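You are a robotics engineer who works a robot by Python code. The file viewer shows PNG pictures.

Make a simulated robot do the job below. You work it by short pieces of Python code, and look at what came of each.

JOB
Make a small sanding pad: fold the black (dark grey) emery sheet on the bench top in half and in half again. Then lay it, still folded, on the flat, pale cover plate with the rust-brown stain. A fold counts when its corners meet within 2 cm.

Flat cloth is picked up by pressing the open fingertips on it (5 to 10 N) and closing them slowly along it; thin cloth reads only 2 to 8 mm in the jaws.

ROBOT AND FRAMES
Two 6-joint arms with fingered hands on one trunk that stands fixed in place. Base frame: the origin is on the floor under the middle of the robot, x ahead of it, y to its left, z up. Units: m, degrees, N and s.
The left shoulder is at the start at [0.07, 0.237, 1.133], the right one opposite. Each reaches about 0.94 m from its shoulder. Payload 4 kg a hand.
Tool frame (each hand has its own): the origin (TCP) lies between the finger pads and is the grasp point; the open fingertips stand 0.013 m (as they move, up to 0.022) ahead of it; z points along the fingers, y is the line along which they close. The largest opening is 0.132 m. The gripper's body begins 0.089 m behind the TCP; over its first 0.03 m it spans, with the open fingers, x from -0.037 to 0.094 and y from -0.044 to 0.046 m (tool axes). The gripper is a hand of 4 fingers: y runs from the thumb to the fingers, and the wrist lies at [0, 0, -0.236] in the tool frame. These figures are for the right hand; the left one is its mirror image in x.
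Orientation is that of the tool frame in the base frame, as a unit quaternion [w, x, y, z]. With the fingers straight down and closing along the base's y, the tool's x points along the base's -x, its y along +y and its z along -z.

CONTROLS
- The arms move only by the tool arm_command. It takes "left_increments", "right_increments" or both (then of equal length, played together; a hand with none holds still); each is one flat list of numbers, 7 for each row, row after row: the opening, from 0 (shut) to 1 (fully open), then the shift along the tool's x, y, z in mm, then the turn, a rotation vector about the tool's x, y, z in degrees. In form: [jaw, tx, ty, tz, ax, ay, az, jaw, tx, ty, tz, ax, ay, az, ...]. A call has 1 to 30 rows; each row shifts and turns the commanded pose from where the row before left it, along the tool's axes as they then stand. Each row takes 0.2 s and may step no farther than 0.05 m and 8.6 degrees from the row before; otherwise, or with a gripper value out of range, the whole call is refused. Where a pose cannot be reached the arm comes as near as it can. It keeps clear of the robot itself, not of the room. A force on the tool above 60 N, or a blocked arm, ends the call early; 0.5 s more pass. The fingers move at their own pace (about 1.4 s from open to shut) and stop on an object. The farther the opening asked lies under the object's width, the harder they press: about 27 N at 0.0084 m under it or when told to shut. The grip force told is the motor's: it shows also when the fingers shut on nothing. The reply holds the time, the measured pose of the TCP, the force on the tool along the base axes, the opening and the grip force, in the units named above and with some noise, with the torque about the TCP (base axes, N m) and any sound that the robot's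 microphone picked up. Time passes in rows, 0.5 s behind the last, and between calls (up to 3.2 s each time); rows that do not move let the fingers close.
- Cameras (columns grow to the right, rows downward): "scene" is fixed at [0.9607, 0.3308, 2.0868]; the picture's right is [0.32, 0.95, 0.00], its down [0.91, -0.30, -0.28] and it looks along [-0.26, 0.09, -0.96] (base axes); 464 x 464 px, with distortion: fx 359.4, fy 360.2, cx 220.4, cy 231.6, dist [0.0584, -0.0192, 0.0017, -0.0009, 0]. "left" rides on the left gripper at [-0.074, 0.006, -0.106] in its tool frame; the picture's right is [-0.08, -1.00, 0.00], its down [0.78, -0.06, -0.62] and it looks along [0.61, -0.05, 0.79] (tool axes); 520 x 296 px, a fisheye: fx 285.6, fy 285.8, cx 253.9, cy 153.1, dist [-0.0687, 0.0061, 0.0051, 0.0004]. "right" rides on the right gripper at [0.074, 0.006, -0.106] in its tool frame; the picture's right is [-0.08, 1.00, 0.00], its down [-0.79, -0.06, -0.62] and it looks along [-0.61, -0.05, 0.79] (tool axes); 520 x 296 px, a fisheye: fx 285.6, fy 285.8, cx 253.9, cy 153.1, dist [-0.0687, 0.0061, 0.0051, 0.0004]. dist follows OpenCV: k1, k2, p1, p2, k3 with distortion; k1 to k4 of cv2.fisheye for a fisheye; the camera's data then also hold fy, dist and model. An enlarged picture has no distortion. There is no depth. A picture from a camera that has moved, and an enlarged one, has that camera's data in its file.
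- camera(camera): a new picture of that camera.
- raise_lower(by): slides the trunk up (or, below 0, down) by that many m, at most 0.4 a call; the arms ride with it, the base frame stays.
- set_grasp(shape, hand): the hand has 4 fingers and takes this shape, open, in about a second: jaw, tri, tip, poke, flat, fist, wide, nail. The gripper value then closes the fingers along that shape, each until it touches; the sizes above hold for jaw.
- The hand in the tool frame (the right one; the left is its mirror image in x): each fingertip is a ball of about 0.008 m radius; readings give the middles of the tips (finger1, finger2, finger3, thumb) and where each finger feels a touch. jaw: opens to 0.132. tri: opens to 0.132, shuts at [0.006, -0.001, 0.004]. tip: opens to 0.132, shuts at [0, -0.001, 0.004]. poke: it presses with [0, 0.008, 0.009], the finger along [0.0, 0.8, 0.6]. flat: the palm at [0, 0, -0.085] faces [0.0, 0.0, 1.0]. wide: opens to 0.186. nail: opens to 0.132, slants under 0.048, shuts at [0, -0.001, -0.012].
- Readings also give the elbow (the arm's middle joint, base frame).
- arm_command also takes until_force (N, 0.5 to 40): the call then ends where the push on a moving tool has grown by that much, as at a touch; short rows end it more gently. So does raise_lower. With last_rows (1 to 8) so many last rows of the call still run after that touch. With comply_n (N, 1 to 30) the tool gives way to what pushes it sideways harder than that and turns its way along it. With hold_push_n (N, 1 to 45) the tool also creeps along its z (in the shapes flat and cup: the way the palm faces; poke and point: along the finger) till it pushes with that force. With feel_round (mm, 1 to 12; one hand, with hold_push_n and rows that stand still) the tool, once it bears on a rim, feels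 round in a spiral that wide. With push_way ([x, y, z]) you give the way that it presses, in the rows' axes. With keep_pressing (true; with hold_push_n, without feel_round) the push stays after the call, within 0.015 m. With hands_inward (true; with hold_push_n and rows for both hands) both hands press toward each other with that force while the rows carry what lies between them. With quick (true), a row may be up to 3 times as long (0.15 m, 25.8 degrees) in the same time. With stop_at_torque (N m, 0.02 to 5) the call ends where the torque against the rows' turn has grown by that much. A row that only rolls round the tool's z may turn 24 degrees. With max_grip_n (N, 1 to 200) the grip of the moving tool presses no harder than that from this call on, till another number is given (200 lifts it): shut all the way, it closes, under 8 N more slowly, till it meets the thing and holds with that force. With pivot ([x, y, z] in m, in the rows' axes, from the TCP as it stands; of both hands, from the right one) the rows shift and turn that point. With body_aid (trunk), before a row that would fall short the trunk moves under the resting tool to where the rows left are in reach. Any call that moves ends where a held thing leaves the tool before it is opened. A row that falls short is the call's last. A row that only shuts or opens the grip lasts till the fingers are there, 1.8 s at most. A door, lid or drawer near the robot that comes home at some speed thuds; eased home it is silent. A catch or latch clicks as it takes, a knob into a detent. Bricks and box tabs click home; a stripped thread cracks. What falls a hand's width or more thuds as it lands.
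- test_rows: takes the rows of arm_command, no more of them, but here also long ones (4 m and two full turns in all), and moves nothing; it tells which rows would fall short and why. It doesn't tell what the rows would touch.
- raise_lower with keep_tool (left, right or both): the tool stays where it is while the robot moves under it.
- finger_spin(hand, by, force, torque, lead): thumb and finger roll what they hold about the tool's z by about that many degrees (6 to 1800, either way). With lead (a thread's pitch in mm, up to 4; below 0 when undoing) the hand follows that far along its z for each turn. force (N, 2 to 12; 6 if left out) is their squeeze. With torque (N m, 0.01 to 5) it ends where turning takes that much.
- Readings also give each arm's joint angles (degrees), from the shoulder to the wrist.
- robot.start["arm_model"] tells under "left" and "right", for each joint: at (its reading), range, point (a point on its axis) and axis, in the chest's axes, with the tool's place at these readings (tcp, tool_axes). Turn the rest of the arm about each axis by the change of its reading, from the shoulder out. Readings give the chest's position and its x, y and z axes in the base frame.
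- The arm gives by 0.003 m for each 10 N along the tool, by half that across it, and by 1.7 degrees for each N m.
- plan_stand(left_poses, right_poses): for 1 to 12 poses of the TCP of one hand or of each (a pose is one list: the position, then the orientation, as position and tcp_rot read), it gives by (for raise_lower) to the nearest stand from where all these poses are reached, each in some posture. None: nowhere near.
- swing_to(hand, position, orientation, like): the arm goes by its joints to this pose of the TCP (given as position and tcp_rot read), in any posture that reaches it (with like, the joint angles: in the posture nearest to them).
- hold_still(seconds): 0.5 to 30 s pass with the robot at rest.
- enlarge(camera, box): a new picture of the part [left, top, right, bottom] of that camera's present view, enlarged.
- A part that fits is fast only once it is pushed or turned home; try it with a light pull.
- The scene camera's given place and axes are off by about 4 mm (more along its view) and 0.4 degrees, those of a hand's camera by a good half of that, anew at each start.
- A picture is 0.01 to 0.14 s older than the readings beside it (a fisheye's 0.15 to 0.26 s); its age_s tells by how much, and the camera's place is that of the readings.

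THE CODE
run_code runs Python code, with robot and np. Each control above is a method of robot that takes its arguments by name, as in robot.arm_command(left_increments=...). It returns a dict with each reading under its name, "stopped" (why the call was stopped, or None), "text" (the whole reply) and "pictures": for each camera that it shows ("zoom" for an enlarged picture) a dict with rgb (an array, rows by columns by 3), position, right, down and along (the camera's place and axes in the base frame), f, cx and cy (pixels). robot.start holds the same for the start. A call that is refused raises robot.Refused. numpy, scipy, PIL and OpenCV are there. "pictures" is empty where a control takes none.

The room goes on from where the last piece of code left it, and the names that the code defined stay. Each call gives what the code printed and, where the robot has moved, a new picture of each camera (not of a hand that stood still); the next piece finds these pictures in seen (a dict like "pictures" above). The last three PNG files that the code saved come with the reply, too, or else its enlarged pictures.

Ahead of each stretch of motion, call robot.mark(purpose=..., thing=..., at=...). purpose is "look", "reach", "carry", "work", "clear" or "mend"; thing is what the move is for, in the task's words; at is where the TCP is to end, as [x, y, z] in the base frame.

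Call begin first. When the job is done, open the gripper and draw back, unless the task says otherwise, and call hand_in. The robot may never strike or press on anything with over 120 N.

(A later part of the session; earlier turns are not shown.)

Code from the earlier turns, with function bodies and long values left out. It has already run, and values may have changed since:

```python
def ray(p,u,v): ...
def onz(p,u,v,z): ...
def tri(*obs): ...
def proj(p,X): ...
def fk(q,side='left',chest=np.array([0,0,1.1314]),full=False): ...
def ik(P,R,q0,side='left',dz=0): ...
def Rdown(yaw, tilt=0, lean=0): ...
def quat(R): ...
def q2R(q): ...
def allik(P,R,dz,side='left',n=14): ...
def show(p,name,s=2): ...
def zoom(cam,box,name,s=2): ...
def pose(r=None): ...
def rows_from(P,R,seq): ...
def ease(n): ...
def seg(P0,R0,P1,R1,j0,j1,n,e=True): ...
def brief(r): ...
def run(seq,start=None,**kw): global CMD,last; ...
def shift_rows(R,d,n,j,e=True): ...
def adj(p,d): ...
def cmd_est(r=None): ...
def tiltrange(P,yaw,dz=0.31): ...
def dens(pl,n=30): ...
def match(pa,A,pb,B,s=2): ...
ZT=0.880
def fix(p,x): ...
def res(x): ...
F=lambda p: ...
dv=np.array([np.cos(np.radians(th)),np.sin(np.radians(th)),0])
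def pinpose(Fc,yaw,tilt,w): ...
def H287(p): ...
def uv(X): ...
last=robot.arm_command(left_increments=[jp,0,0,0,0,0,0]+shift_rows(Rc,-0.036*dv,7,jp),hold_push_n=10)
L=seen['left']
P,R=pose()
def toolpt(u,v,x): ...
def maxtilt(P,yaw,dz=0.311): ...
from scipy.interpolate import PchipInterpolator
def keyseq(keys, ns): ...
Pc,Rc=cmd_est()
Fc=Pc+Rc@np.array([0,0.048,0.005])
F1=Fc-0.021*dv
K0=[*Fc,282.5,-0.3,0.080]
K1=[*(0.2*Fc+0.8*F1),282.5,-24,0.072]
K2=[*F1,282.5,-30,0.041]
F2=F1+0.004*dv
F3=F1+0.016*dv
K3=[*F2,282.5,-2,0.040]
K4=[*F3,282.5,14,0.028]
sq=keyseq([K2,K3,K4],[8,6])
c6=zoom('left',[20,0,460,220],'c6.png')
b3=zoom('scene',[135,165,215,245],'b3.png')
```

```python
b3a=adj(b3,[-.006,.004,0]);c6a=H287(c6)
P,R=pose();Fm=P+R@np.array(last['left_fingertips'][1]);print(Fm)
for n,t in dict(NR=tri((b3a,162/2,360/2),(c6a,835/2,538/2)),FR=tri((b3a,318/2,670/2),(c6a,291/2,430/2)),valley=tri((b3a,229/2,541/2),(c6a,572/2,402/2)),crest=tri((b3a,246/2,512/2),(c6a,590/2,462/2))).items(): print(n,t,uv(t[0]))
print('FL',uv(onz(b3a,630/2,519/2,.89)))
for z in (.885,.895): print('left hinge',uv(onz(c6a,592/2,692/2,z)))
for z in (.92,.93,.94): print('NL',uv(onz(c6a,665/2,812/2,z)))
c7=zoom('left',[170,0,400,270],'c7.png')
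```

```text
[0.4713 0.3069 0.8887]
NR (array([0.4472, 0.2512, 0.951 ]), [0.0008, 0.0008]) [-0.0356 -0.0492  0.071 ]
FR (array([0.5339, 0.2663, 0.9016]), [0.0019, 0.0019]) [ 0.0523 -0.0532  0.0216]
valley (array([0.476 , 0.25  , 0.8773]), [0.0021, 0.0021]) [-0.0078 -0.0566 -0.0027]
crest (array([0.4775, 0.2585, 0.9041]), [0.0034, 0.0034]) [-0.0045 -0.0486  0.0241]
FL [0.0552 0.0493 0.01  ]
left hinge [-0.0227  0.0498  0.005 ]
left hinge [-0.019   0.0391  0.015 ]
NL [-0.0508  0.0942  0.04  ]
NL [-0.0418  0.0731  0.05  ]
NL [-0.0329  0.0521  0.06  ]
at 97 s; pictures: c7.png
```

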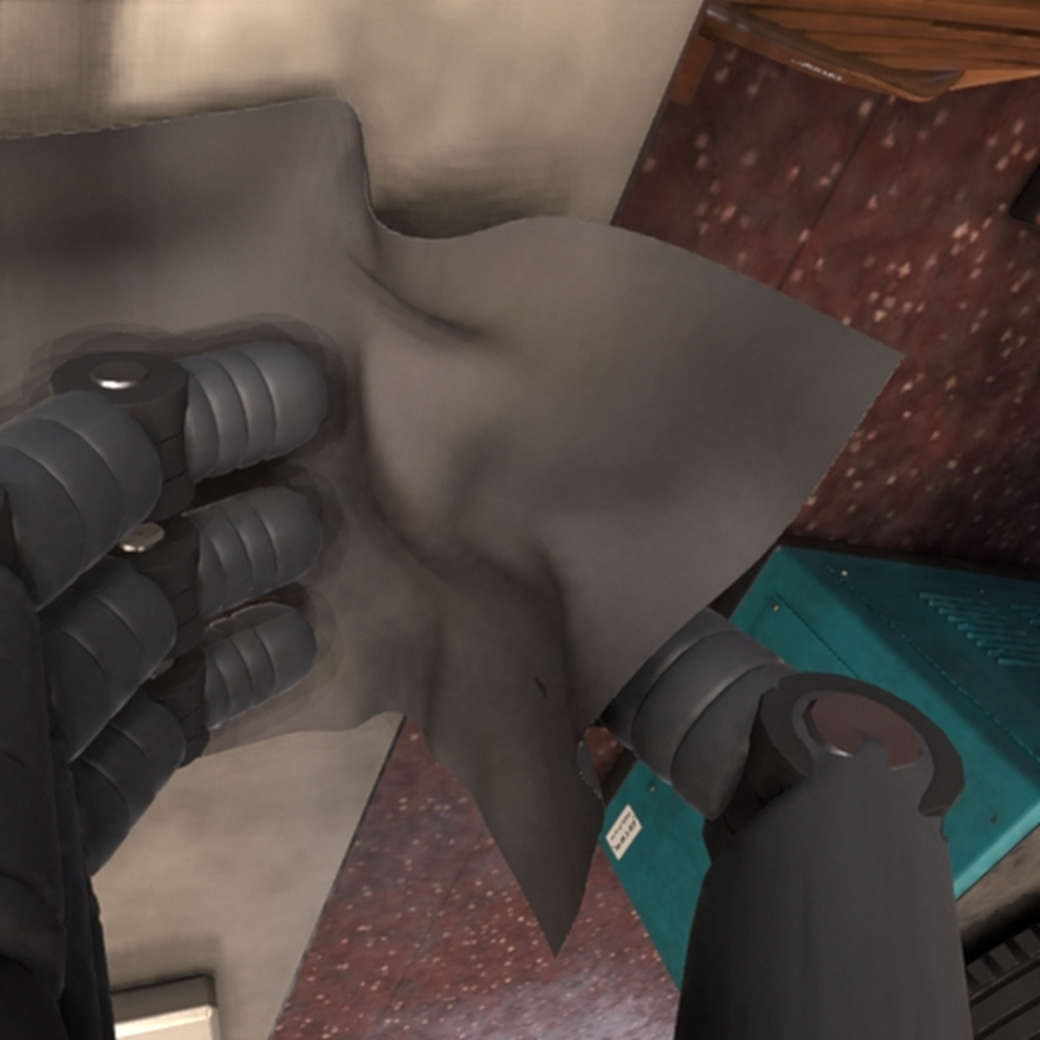

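```python
K5=[0.495,0.310,0.8855,235,18,0.022];K6=[0.503,0.305,0.8855,190,38,0.012];K7=[0.503,0.300,0.886,183,45,0.008]
sq=keyseq([K4,K5,K6,K7],[9,9,4])
robot.mark(purpose='work',thing='emery sheet',at=list(map(float,sq[-1][0])))
tr=robot.test_rows(left_increments=rows_from(*CMD,sq))['text'];print(tr)
if tr.startswith('every'):
    run(sq,start=CMD);print(last['left_ft_torque'])
    c6=zoom('left',[20,0,460,220],'c6.png')
    b3=zoom('scene',[140,180,220,260],'b3.png')
```

```text
left hand would fall short: row 20 (row 20: the arm would meet the robot's body; short by 0.003 m and 3.0 degrees; no clear posture reaches the last pose from here; it does with the tool turned by [-10.0, -8.0, -7.0] degrees about the base axes; with body_aid the robot looks for a place from which the rows are in reach)
left fingertips at the last pose, as now bent (base frame): [[0.478, 0.294, 0.879], [0.501, 0.295, 0.879], [0.524, 0.297, 0.878], [0.5, 0.325, 0.91]]
at 97 s; pictures: scene
```

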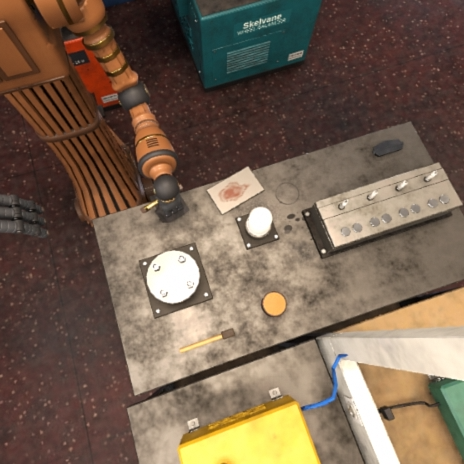

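```python
K5=[0.494,0.297,0.8855,318,20,0.022];K6=[0.503,0.287,0.8855,355,38,0.012];K7=[0.503,0.285,0.886,360,45,0.008]
sq=keyseq([K4,K5,K6,K7],[8,8,4])
robot.mark(purpose='work',thing='emery sheet',at=list(map(float,sq[-1][0])))
tr=robot.test_rows(left_increments=rows_from(*CMD,sq))['text'];print(tr)
if tr.startswith('every'):
    run(sq,start=CMD);print(last['left_ft_torque'])
    c6=zoom('left',[20,0,460,220],'c6.png')
    b3=zoom('scene',[140,175,220,255],'b3.png')
```

```text
every row is in reach
left fingertips at the last pose, as now bent (base frame): [[0.524, 0.292, 0.878], [0.501, 0.292, 0.879], [0.478, 0.292, 0.879], [0.501, 0.262, 0.91]]
t 101.2 stop None P [0.5023, 0.2814, 0.9006] q [-0.001, 0.002, 0.924, -0.381] F [1.1, 0.3, 7.7] open 0.0064 grip 0.7
  tips [[-0.0231, 0.0084, 0.0031], [0.0002, 0.0073, 0.0039], [0.0235, 0.0076, 0.0038], [0.0001, -0.0109, 0.0029]] joints [12.9, 24.6, 0.0, 69.1, 68.2, -92.0, 79.5]
  | left_touch: [[-0.023, 0.0319, -0.0038], [0.0001, 0.0323, -0.0031], [0.0233, 0.0321, -0.0034], -]
  | left joints allow a turn about the tool's z of: [250.0, -90.0]
[0.21, -0.02, -0.04]
at 101 s; pictures: scene, left, c6.png, b3.png
```

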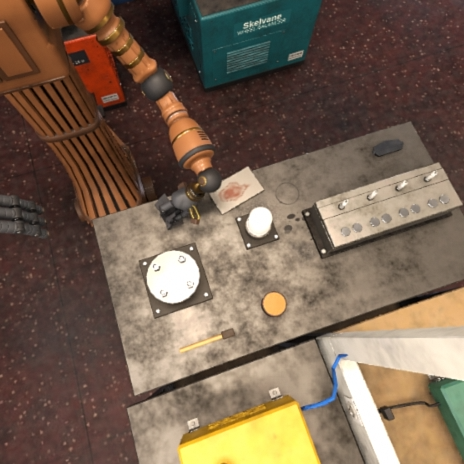

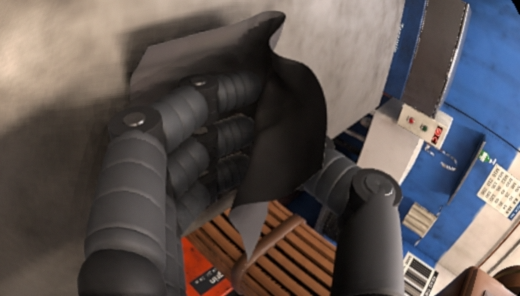

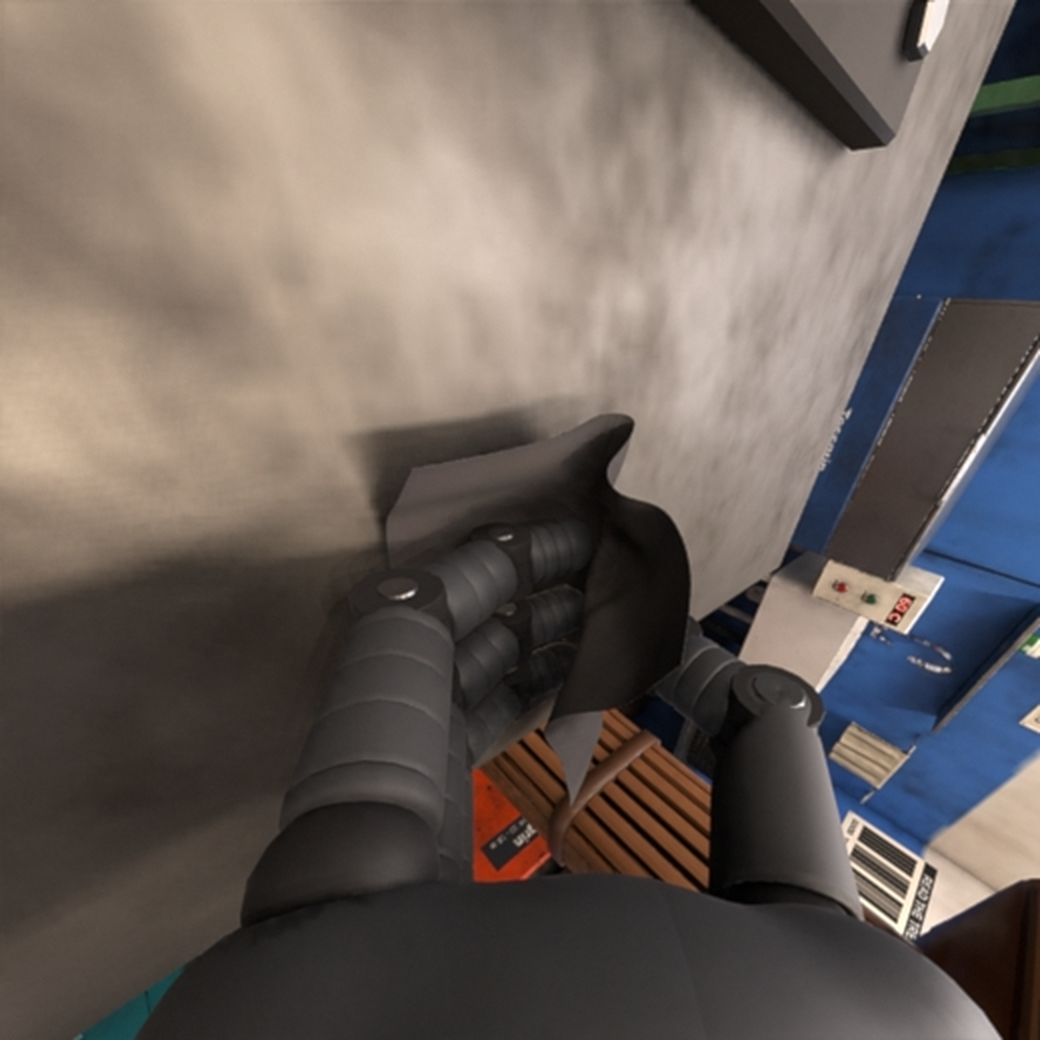

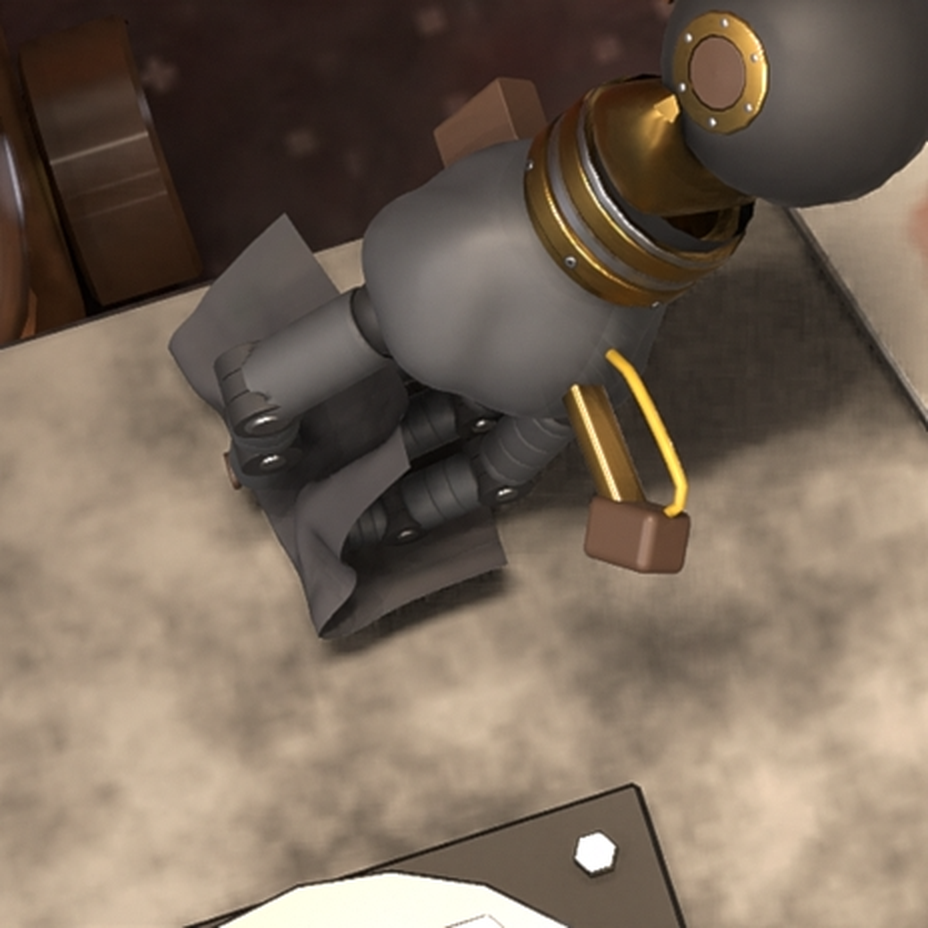

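```python
b3a=adj(b3,[-.006,.004,0])
def HC(p):
    P,R=pose();return adj(p,0.0035*R[:,1])
c6a=HC(c6)
P,R=pose()
print('tips',[P+R@np.array(t) for t in last['left_fingertips']])
for n,t in dict(FR=tri((b3a,507/2,566/2),(c6a,412/2,467/2)),hingeR=tri((b3a,320/2,636/2),(c6a,625/2,416/2)),NR=tri((b3a,410/2,467/2),(c6a,548/2,722/2)),NL=tri((b3a,286/2,213/2),(c6a,572/2,803/2)),kink=tri((b3a,355/2,572/2),(c6a,607/2,480/2))).items(): print(n,t)
for z in (.885,.9): print('hingeL',onz(b3a,170/2,350/2,z),onz(b3a,265/2,510/2,z))
b4=zoom('scene',[152,190,192,235],'b4.png')
d3=zoom('right',[325,0,405,10],'d3.png')
```

```text
tips [array([0.5254, 0.2851, 0.8925]), array([0.5021, 0.2838, 0.8927]), array([0.4788, 0.2842, 0.8926]), array([0.5022, 0.2716, 0.9062])]
FR (array([0.5577, 0.3329, 0.8983]), [0.0028, 0.0028])
hingeR (array([0.5601, 0.2738, 0.8943]), [0.0023, 0.0023])
NR (array([0.5269, 0.3235, 0.9318]), [0.0107, 0.0107])
NL (array([0.4388, 0.3029, 0.9168]), [0.0007, 0.0007])
kink (array([0.5489, 0.2899, 0.905 ]), [0.0014, 0.0014])
hingeL [0.4572 0.2553 0.885 ] [0.516  0.2687 0.885 ]
hingeL [0.4634 0.2563 0.9   ] [0.5215 0.2696 0.9   ]
at 101 s; pictures: b4.png, d3.png
```

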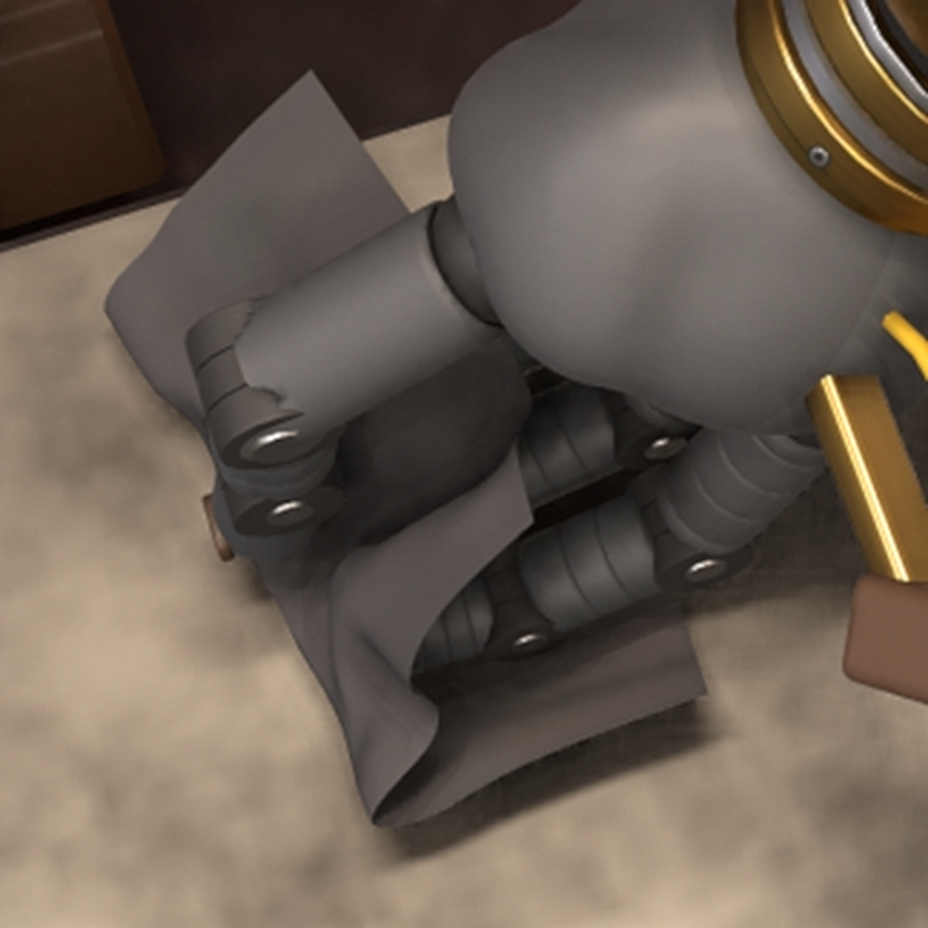

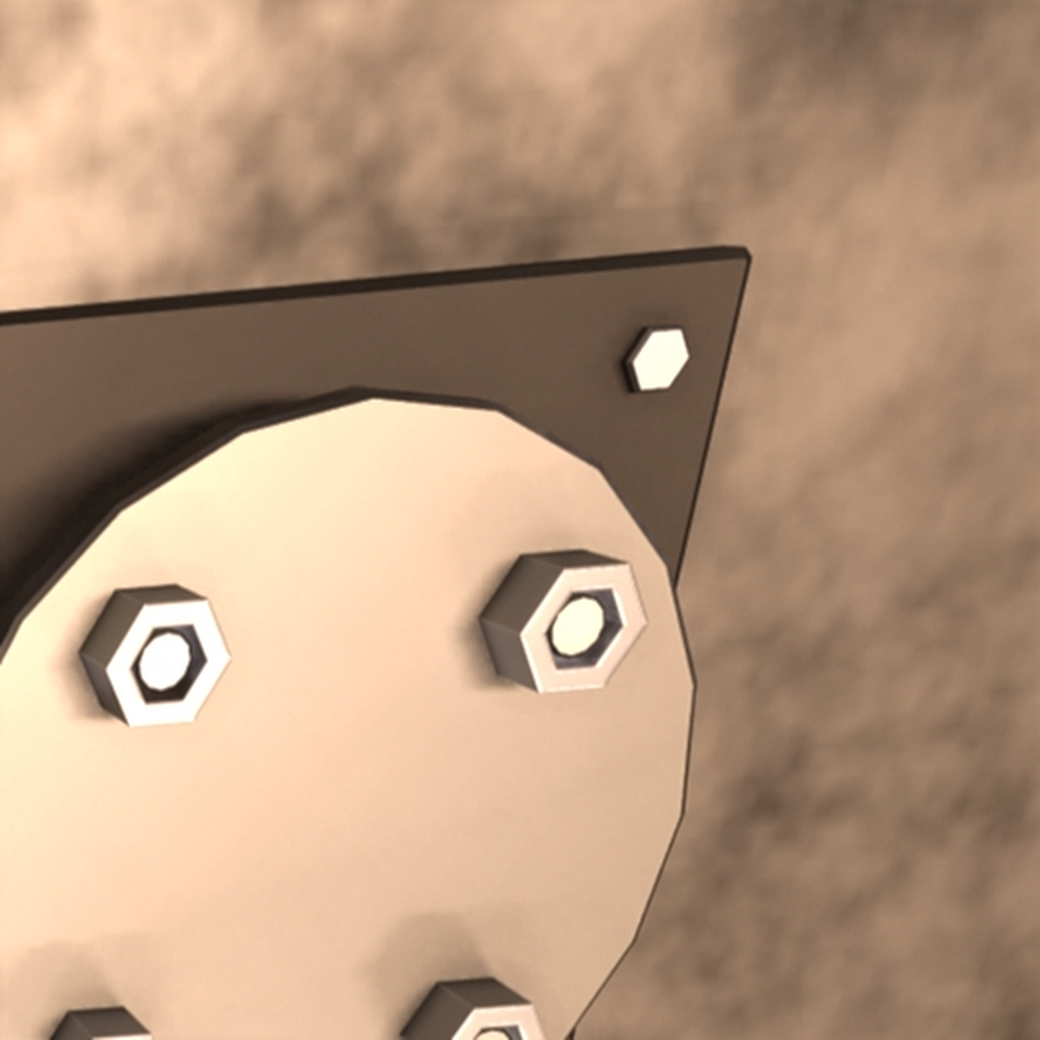

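```python
K8=[0.497,0.285,0.8855,345,30,0.018];K9=[0.480,0.287,0.8855,310,12,0.030];K10=[0.462,0.290,0.8855,271,2,0.036]
sq=keyseq([K7,K8,K9,K10],[5,7,7])
robot.mark(purpose='mend',thing='emery sheet',at=list(map(float,sq[-1][0])))
tr=robot.test_rows(left_increments=rows_from(*CMD,sq))['text'];print(tr)
if tr.startswith('every'):
    run(sq,start=CMD);print(last['left_ft_torque'])
    c6=zoom('left',[20,0,460,220],'c6.png')
    b3=zoom('scene',[135,175,215,255],'b3.png')
```

```text
every row is in reach
left fingertips at the last pose, as now bent (base frame): [[0.442, 0.268, 0.886], [0.442, 0.291, 0.886], [0.441, 0.314, 0.886], [0.423, 0.29, 0.888]]
t 105.5 stop None P [0.4365, 0.2894, 0.8938] q [-0.008, 0.701, 0.713, -0.009] F [2.5, -0.7, 13.3] open 0.0358 grip 0.0
  tips [[-0.0225, 0.0261, 0.0048], [0.0002, 0.0281, 0.0048], [0.0235, 0.0273, 0.005], [0.0001, -0.027, 0.0042]] joints [0.1, 9.9, 0.0, 102.1, 10.3, -103.5, 3.2]
  | left_touch: [[-0.0219, 0.0263, 0.0148], -, -, -]
  | left joints allow a turn about the tool's z of: [170.0, -170.0]
[-0.04, -0.37, 0.02]
at 106 s; pictures: scene, left, c6.png, b3.png
```

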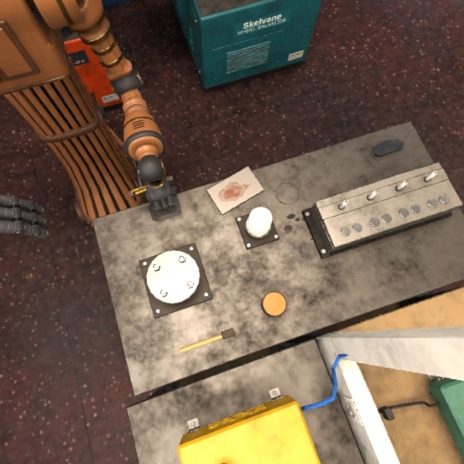

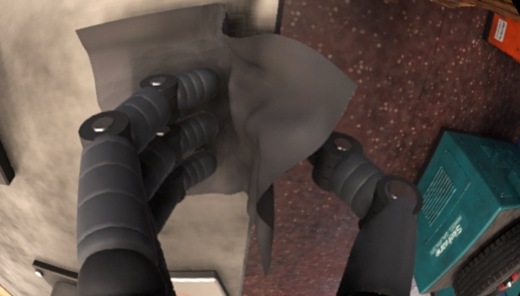

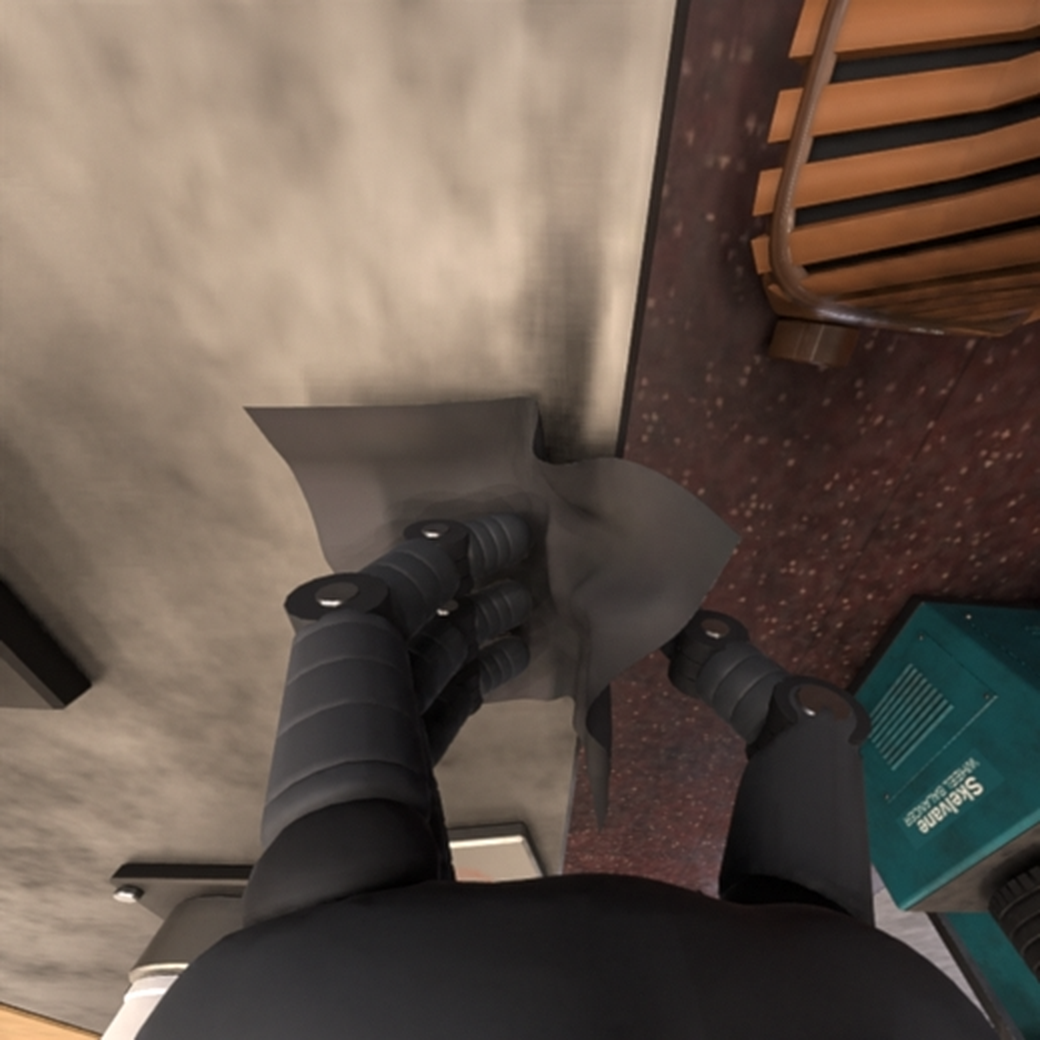

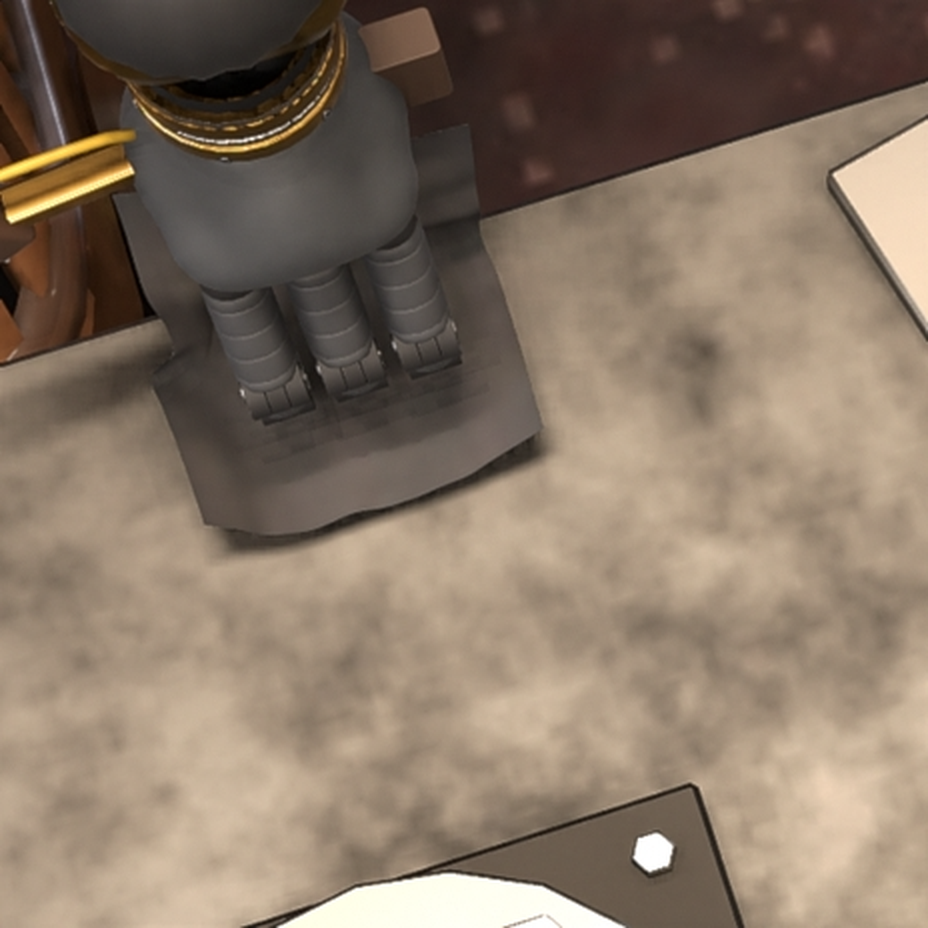

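```python
b3a=adj(b3,[-.006,.004,0]);c6a=HC(c6)
P,R=pose();Fm=P+R@np.array(last['left_fingertips'][1]);print(Fm)
dv=np.array([np.cos(np.radians(1)),np.sin(np.radians(1)),0]);nv=np.array([-dv[1],dv[0],0])
for n,t in dict(NR=tri((b3a,113/2,196/2),(c6a,740/2,540/2)),NL=tri((b3a,469/2,123/2),(c6a,602/2,829/2)),FR=tri((b3a,204/2,523/2),(c6a,244/2,406/2)),valley=tri((b3a,153/2,378/2),(c6a,535/2,397/2)),crest=tri((b3a,173/2,350/2),(c6a,543/2,457/2)),hL=tri((b3a,485/2,245/2),(c6a,574/2,698/2))).items(): print(n,t,uv(t[0]))
print('FL',uv(onz(b3a,542/2,430/2,.89)),'farmid',uv(onz(b3a,380/2,508/2,.886)))
print('bench',uv(onz(c6a,617/2,455/2,ZT)),onz(c6a,617/2,455/2,ZT),onz(c6a,626/2,455/2,ZT-.004))
c7=zoom('left',[200,140,310,240],'c7.png')
c8=zoom('left',[190,0,290,90],'c8.png')
```

```text
[0.4645 0.2901 0.8883]
NR (array([0.4247, 0.2403, 0.9469]), [0.001, 0.001]) [-0.0406 -0.0491  0.0669]
NL (array([0.4305, 0.3462, 0.9353]), [0.0008, 0.0008]) [-0.033   0.0567  0.0553]
FR (array([0.5156, 0.2365, 0.9049]), [0.0014, 0.0014]) [ 0.0502 -0.0545  0.0249]
valley (array([0.458 , 0.2323, 0.8846]), [0.0013, 0.0013]) [-0.0075 -0.0576  0.0046]
crest (array([0.4557, 0.2421, 0.8976]), [0.0023, 0.0023]) [-0.0096 -0.0478  0.0176]
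hL (array([0.4426, 0.341 , 0.8801]), [0.0043, 0.0043]) [-0.021   0.0513  0.0001]
FL [0.0507 0.048  0.01  ] farmid [ 0.0567 -0.0057  0.006 ]
bench [-0.0307 -0.0435  0.    ] [0.4345 0.2461 0.88  ] [0.4314 0.2468 0.876 ]
at 106 s; pictures: c7.png, c8.png
```

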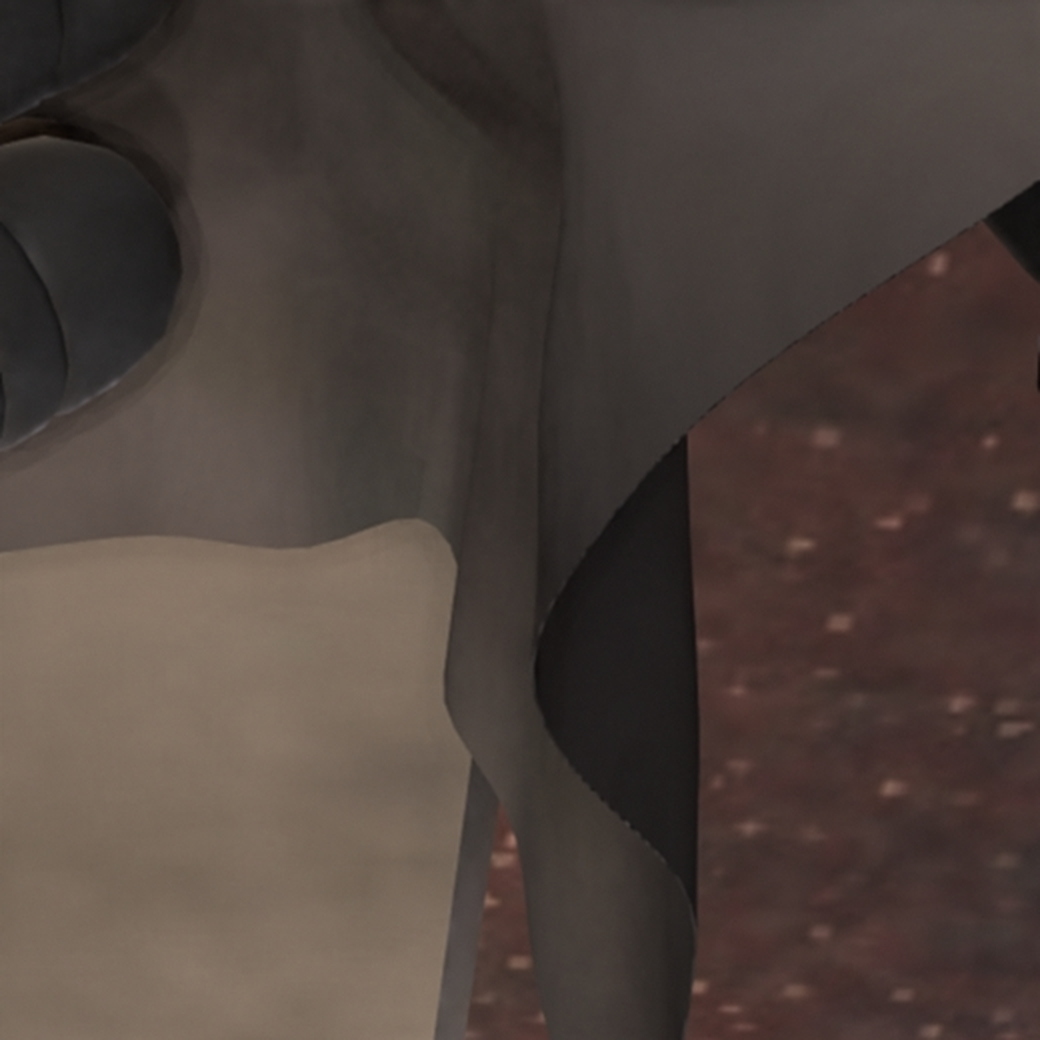

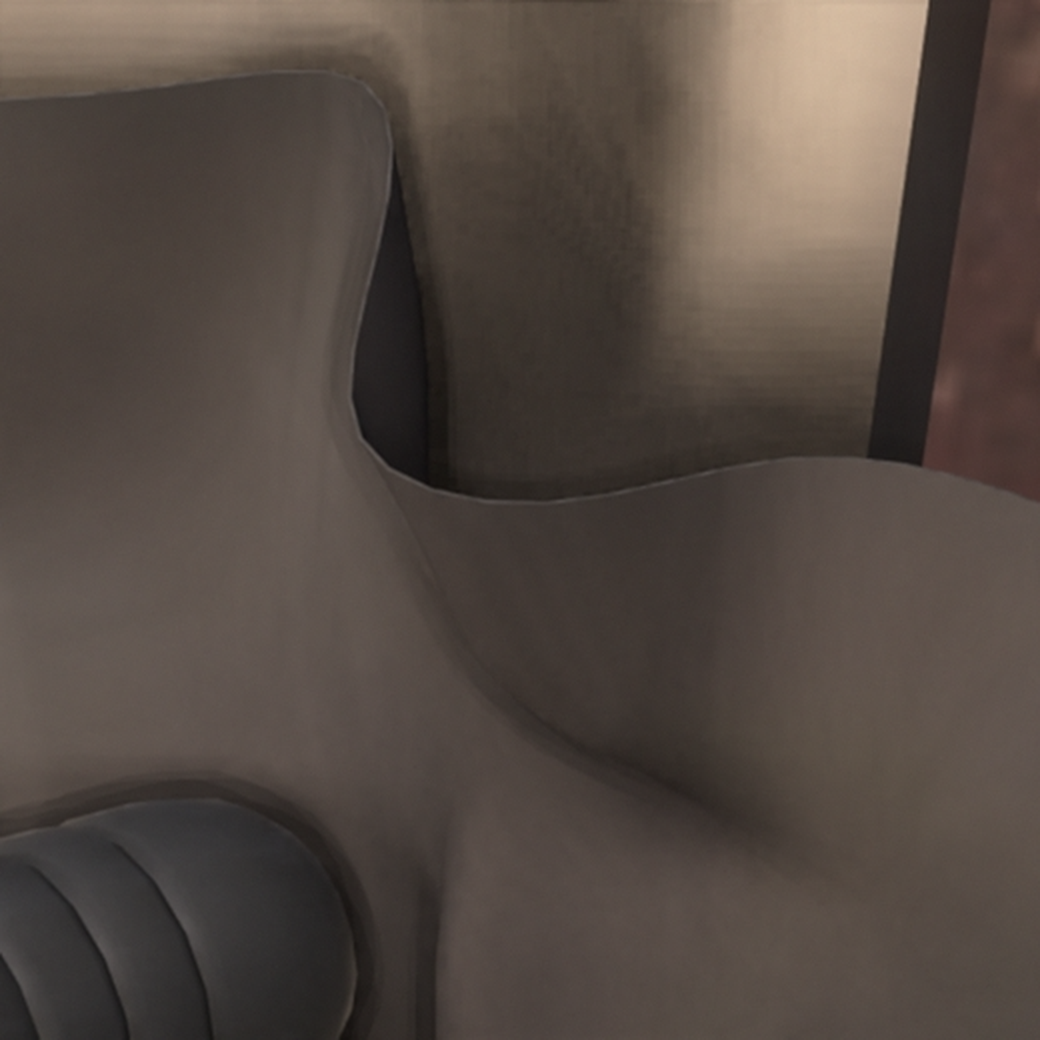

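```python
Ka=[0.478,0.290,0.8860,271,2,0.036];Kb=[0.479,0.292,0.900,271,2,0.036];Kc=[0.4735,0.3205,0.900,271,2,0.036];Kd=[0.4730,0.3215,0.8860,271,2,0.036]
sq=keyseq([K10,Ka,Kb,Kc,Kd],[4,3,4,4])
robot.mark(purpose='mend',thing='emery sheet',at=list(map(float,sq[-1][0])))
run(sq,start=CMD);print(last['left_ft_torque'])
c6=zoom('left',[20,0,460,220],'c6.png')
b3=zoom('scene',[135,175,215,255],'b3.png')
```

```text
t 109.1 stop None P [0.4465, 0.3224, 0.896] q [-0.011, 0.7, 0.714, -0.012] F [1.4, -0.3, 10.1] open 0.0354 grip 0.1
  tips [[-0.0225, 0.0261, 0.0048], [0.0001, 0.0249, 0.0047], [0.0234, 0.0247, 0.0048], [0.0001, -0.027, 0.0042]] joints [1.8, 14.9, 0.0, 99.1, 15.5, -102.3, 3.6]
  | left_touch: [[-0.021, 0.0251, 0.014], -, [0.0235, 0.0246, 0.014], -]
  | left joints allow a turn about the tool's z of: [170.0, -170.0]
[-0.08, -0.27, 0.02]
at 109 s; pictures: scene, left, c6.png, b3.png
```

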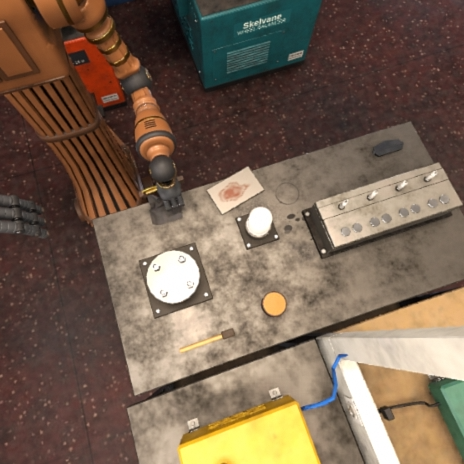

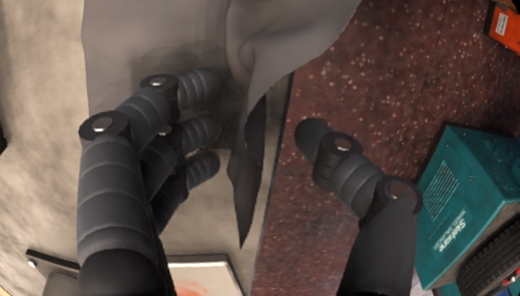

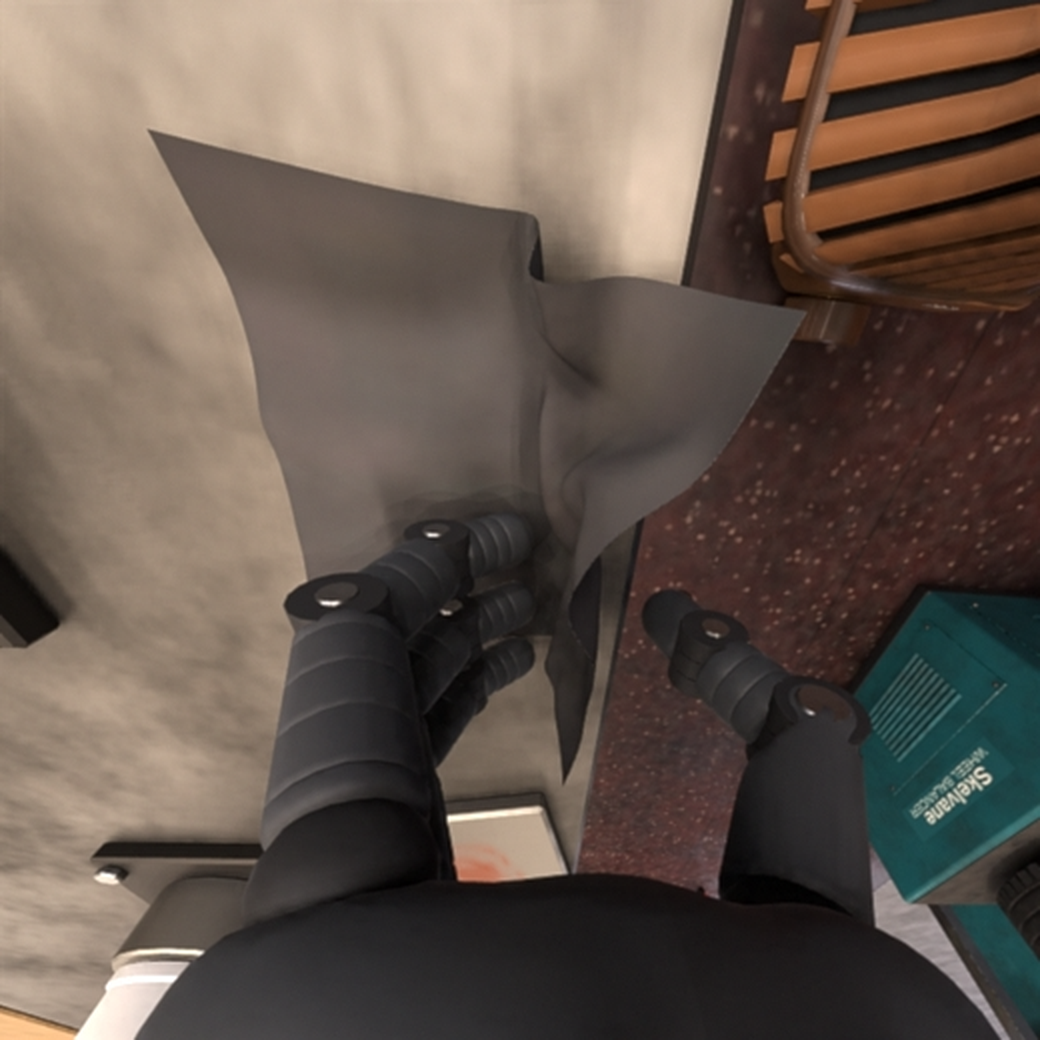

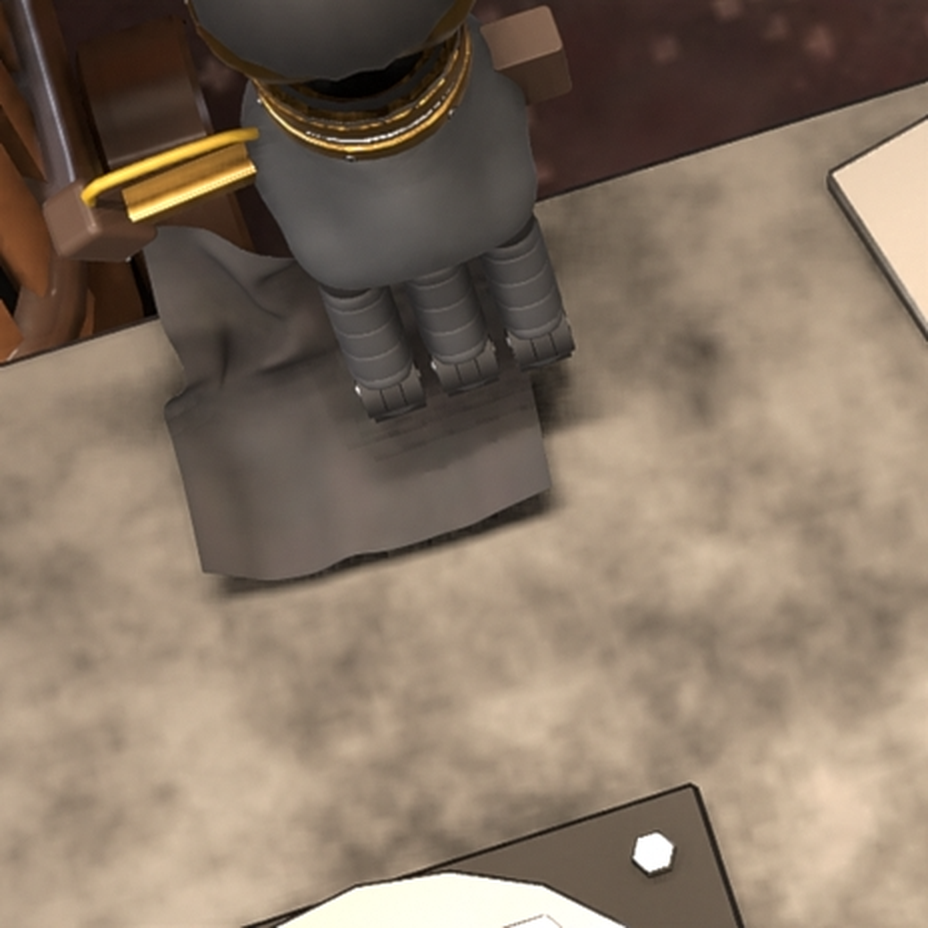

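```python
b3a=adj(b3,[-.006,.004,0]);c6a=HC(c6)
P,R=pose();Fm=P+R@np.array(last['left_fingertips'][1]);print(Fm)
for n,t in dict(FR=tri((b3a,202/2,571/2),(c6a,147/2,128/2)),valley=tri((b3a,165/2,409/2),(c6a,533/2,214/2))).items(): print(n,t,uv(t[0]))
print('FL',uv(onz(b3a,550/2,488/2,.893)),'far',uv(onz(b3a,480/2,518/2,.89)),uv(onz(b3a,400/2,545/2,.888)))
print('left edge',uv(onz(c6a,545/2,635/2,ZT)),'hinge mid',uv(onz(c6a,540/2,480/2,.882)),uv(onz(c6a,540/2,350/2,.882)))
for z in (.93,.94,.95):print('NL',uv(onz(c6a,565/2,784/2,z)),'NR',uv(onz(c6a,807/2,311/2,z)))
c7=zoom('left',[195,70,305,180],'c7.png')
```

```text
[0.4712 0.323  0.8905]
FR (array([0.5274, 0.23  , 0.8972]), [0.0001, 0.0001]) [ 0.0545 -0.094   0.0172]
valley (array([0.4672, 0.2313, 0.8791]), [0.0002, 0.0002]) [-0.0056 -0.0916 -0.0009]
FL [0.0629 0.0118 0.013 ] far [ 0.0639 -0.0109  0.01  ] [ 0.0633 -0.0362  0.008 ]
left edge [-0.0106  0.0178  0.    ] hinge mid [-0.008  -0.0388  0.002 ] [-0.0076 -0.0689  0.002 ]
NL [-0.0191  0.0365  0.05  ] NR [-0.0465 -0.0785  0.05  ]
NL [-0.0183  0.0209  0.06  ] NR [-0.0419 -0.078   0.06  ]
NL [-0.0175  0.0052  0.07  ] NR [-0.0372 -0.0774  0.07  ]
at 109 s; pictures: c7.png
```

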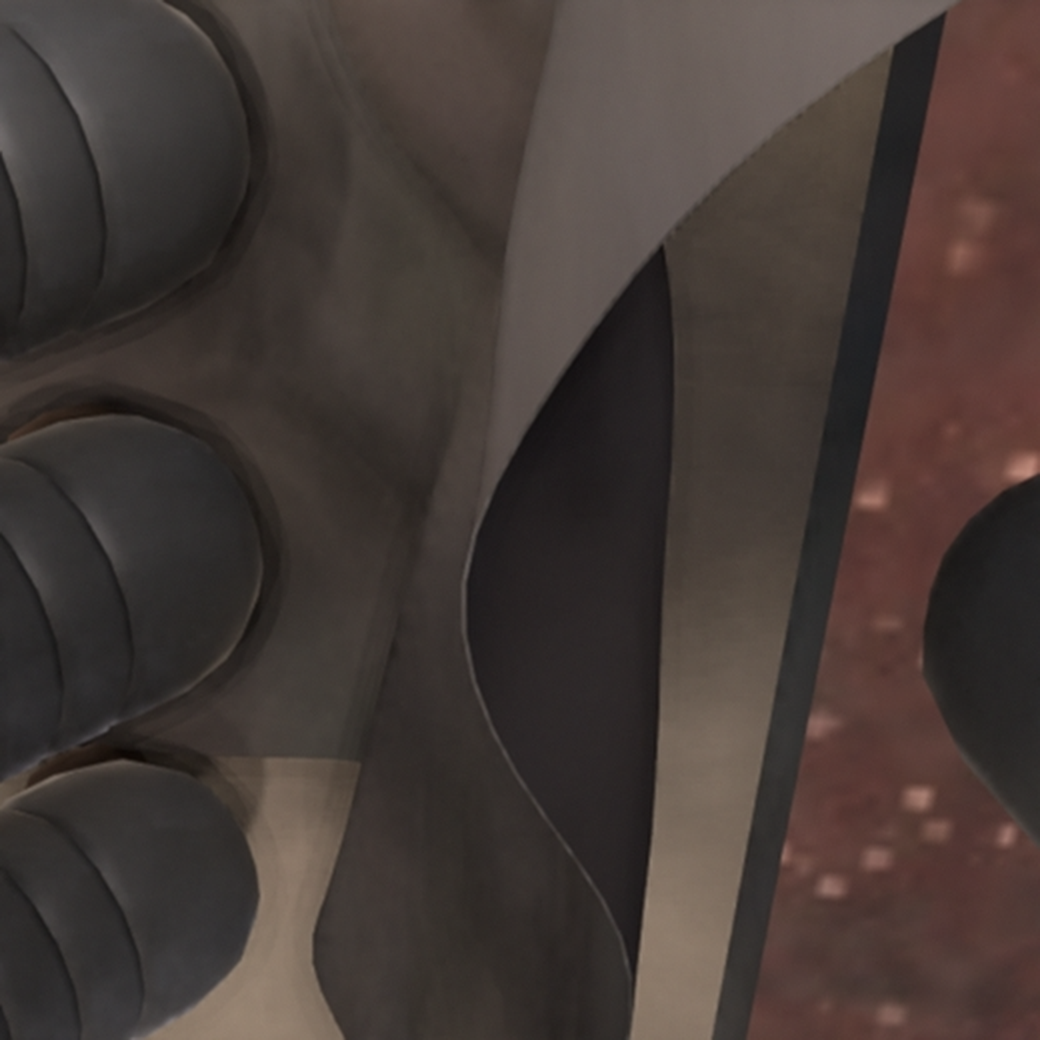

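```python
Ke=[0.4740,0.3215,0.8985,271,2,0.036];Kf=[0.4815,0.3215,0.8985,271,2,0.036];Kg=[0.4820,0.3215,0.8860,271,2,0.036]
Kh=[0.446,0.3215,0.8852,270,-22,0.034];Ki=[0.4395,0.3215,0.8850,270,-38,0.024];Kj=[0.4395,0.3215,0.8850,270,-38,0.009]
sq=keyseq([Kd,Ke,Kf,Kg],[3,2,3])+keyseq([Kg,Kh,Ki,Kj],[7,4,3])
robot.mark(purpose='mend',thing='emery sheet',at=list(map(float,sq[-1][0])))
tr=robot.test_rows(left_increments=rows_from(*CMD,sq))['text'];print(tr)
if tr.startswith('every'):
    run(sq,start=CMD);print(last['left_ft_torque'])
    P,R=pose();print([P+R@np.array(t) for t in last['left_fingertips']])
    c6=zoom('left',[60,0,420,220],'c6.png')
    b3=zoom('scene',[135,170,215,250],'b3.png')
```

```text
every row is in reach
left fingertips at the last pose, as now bent (base frame): [[0.448, 0.299, 0.892], [0.447, 0.322, 0.891], [0.447, 0.345, 0.891], [0.405, 0.322, 0.86]]
t 114.0 stop None P [0.4239, 0.3225, 0.8814] q [0.229, 0.67, 0.669, 0.229] F [-0.7, 0.1, 5.8] open 0.0183 grip 5.7
  tips [[-0.0232, 0.0151, 0.0042], [0.0005, 0.0166, 0.004], [0.0236, 0.0161, 0.0059], [-0.0001, -0.0142, 0.0015]] joints [-27.1, 19.8, 0.0, 113.1, 11.5, -47.5, 10.3]
  | left_touch: [-, -, [0.0245, 0.0149, 0.014], -]
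  | left joints allow a turn about the tool's z of: [180.0, -160.0]
[0.08, -0.15, 0.05]
[array([0.4384, 0.2993, 0.8873]), array([0.4395, 0.323 , 0.8884]), array([0.4403, 0.3461, 0.8866]), array([0.4136, 0.3224, 0.8715])]
at 115 s; pictures: scene, left, c6.png, b3.png
```

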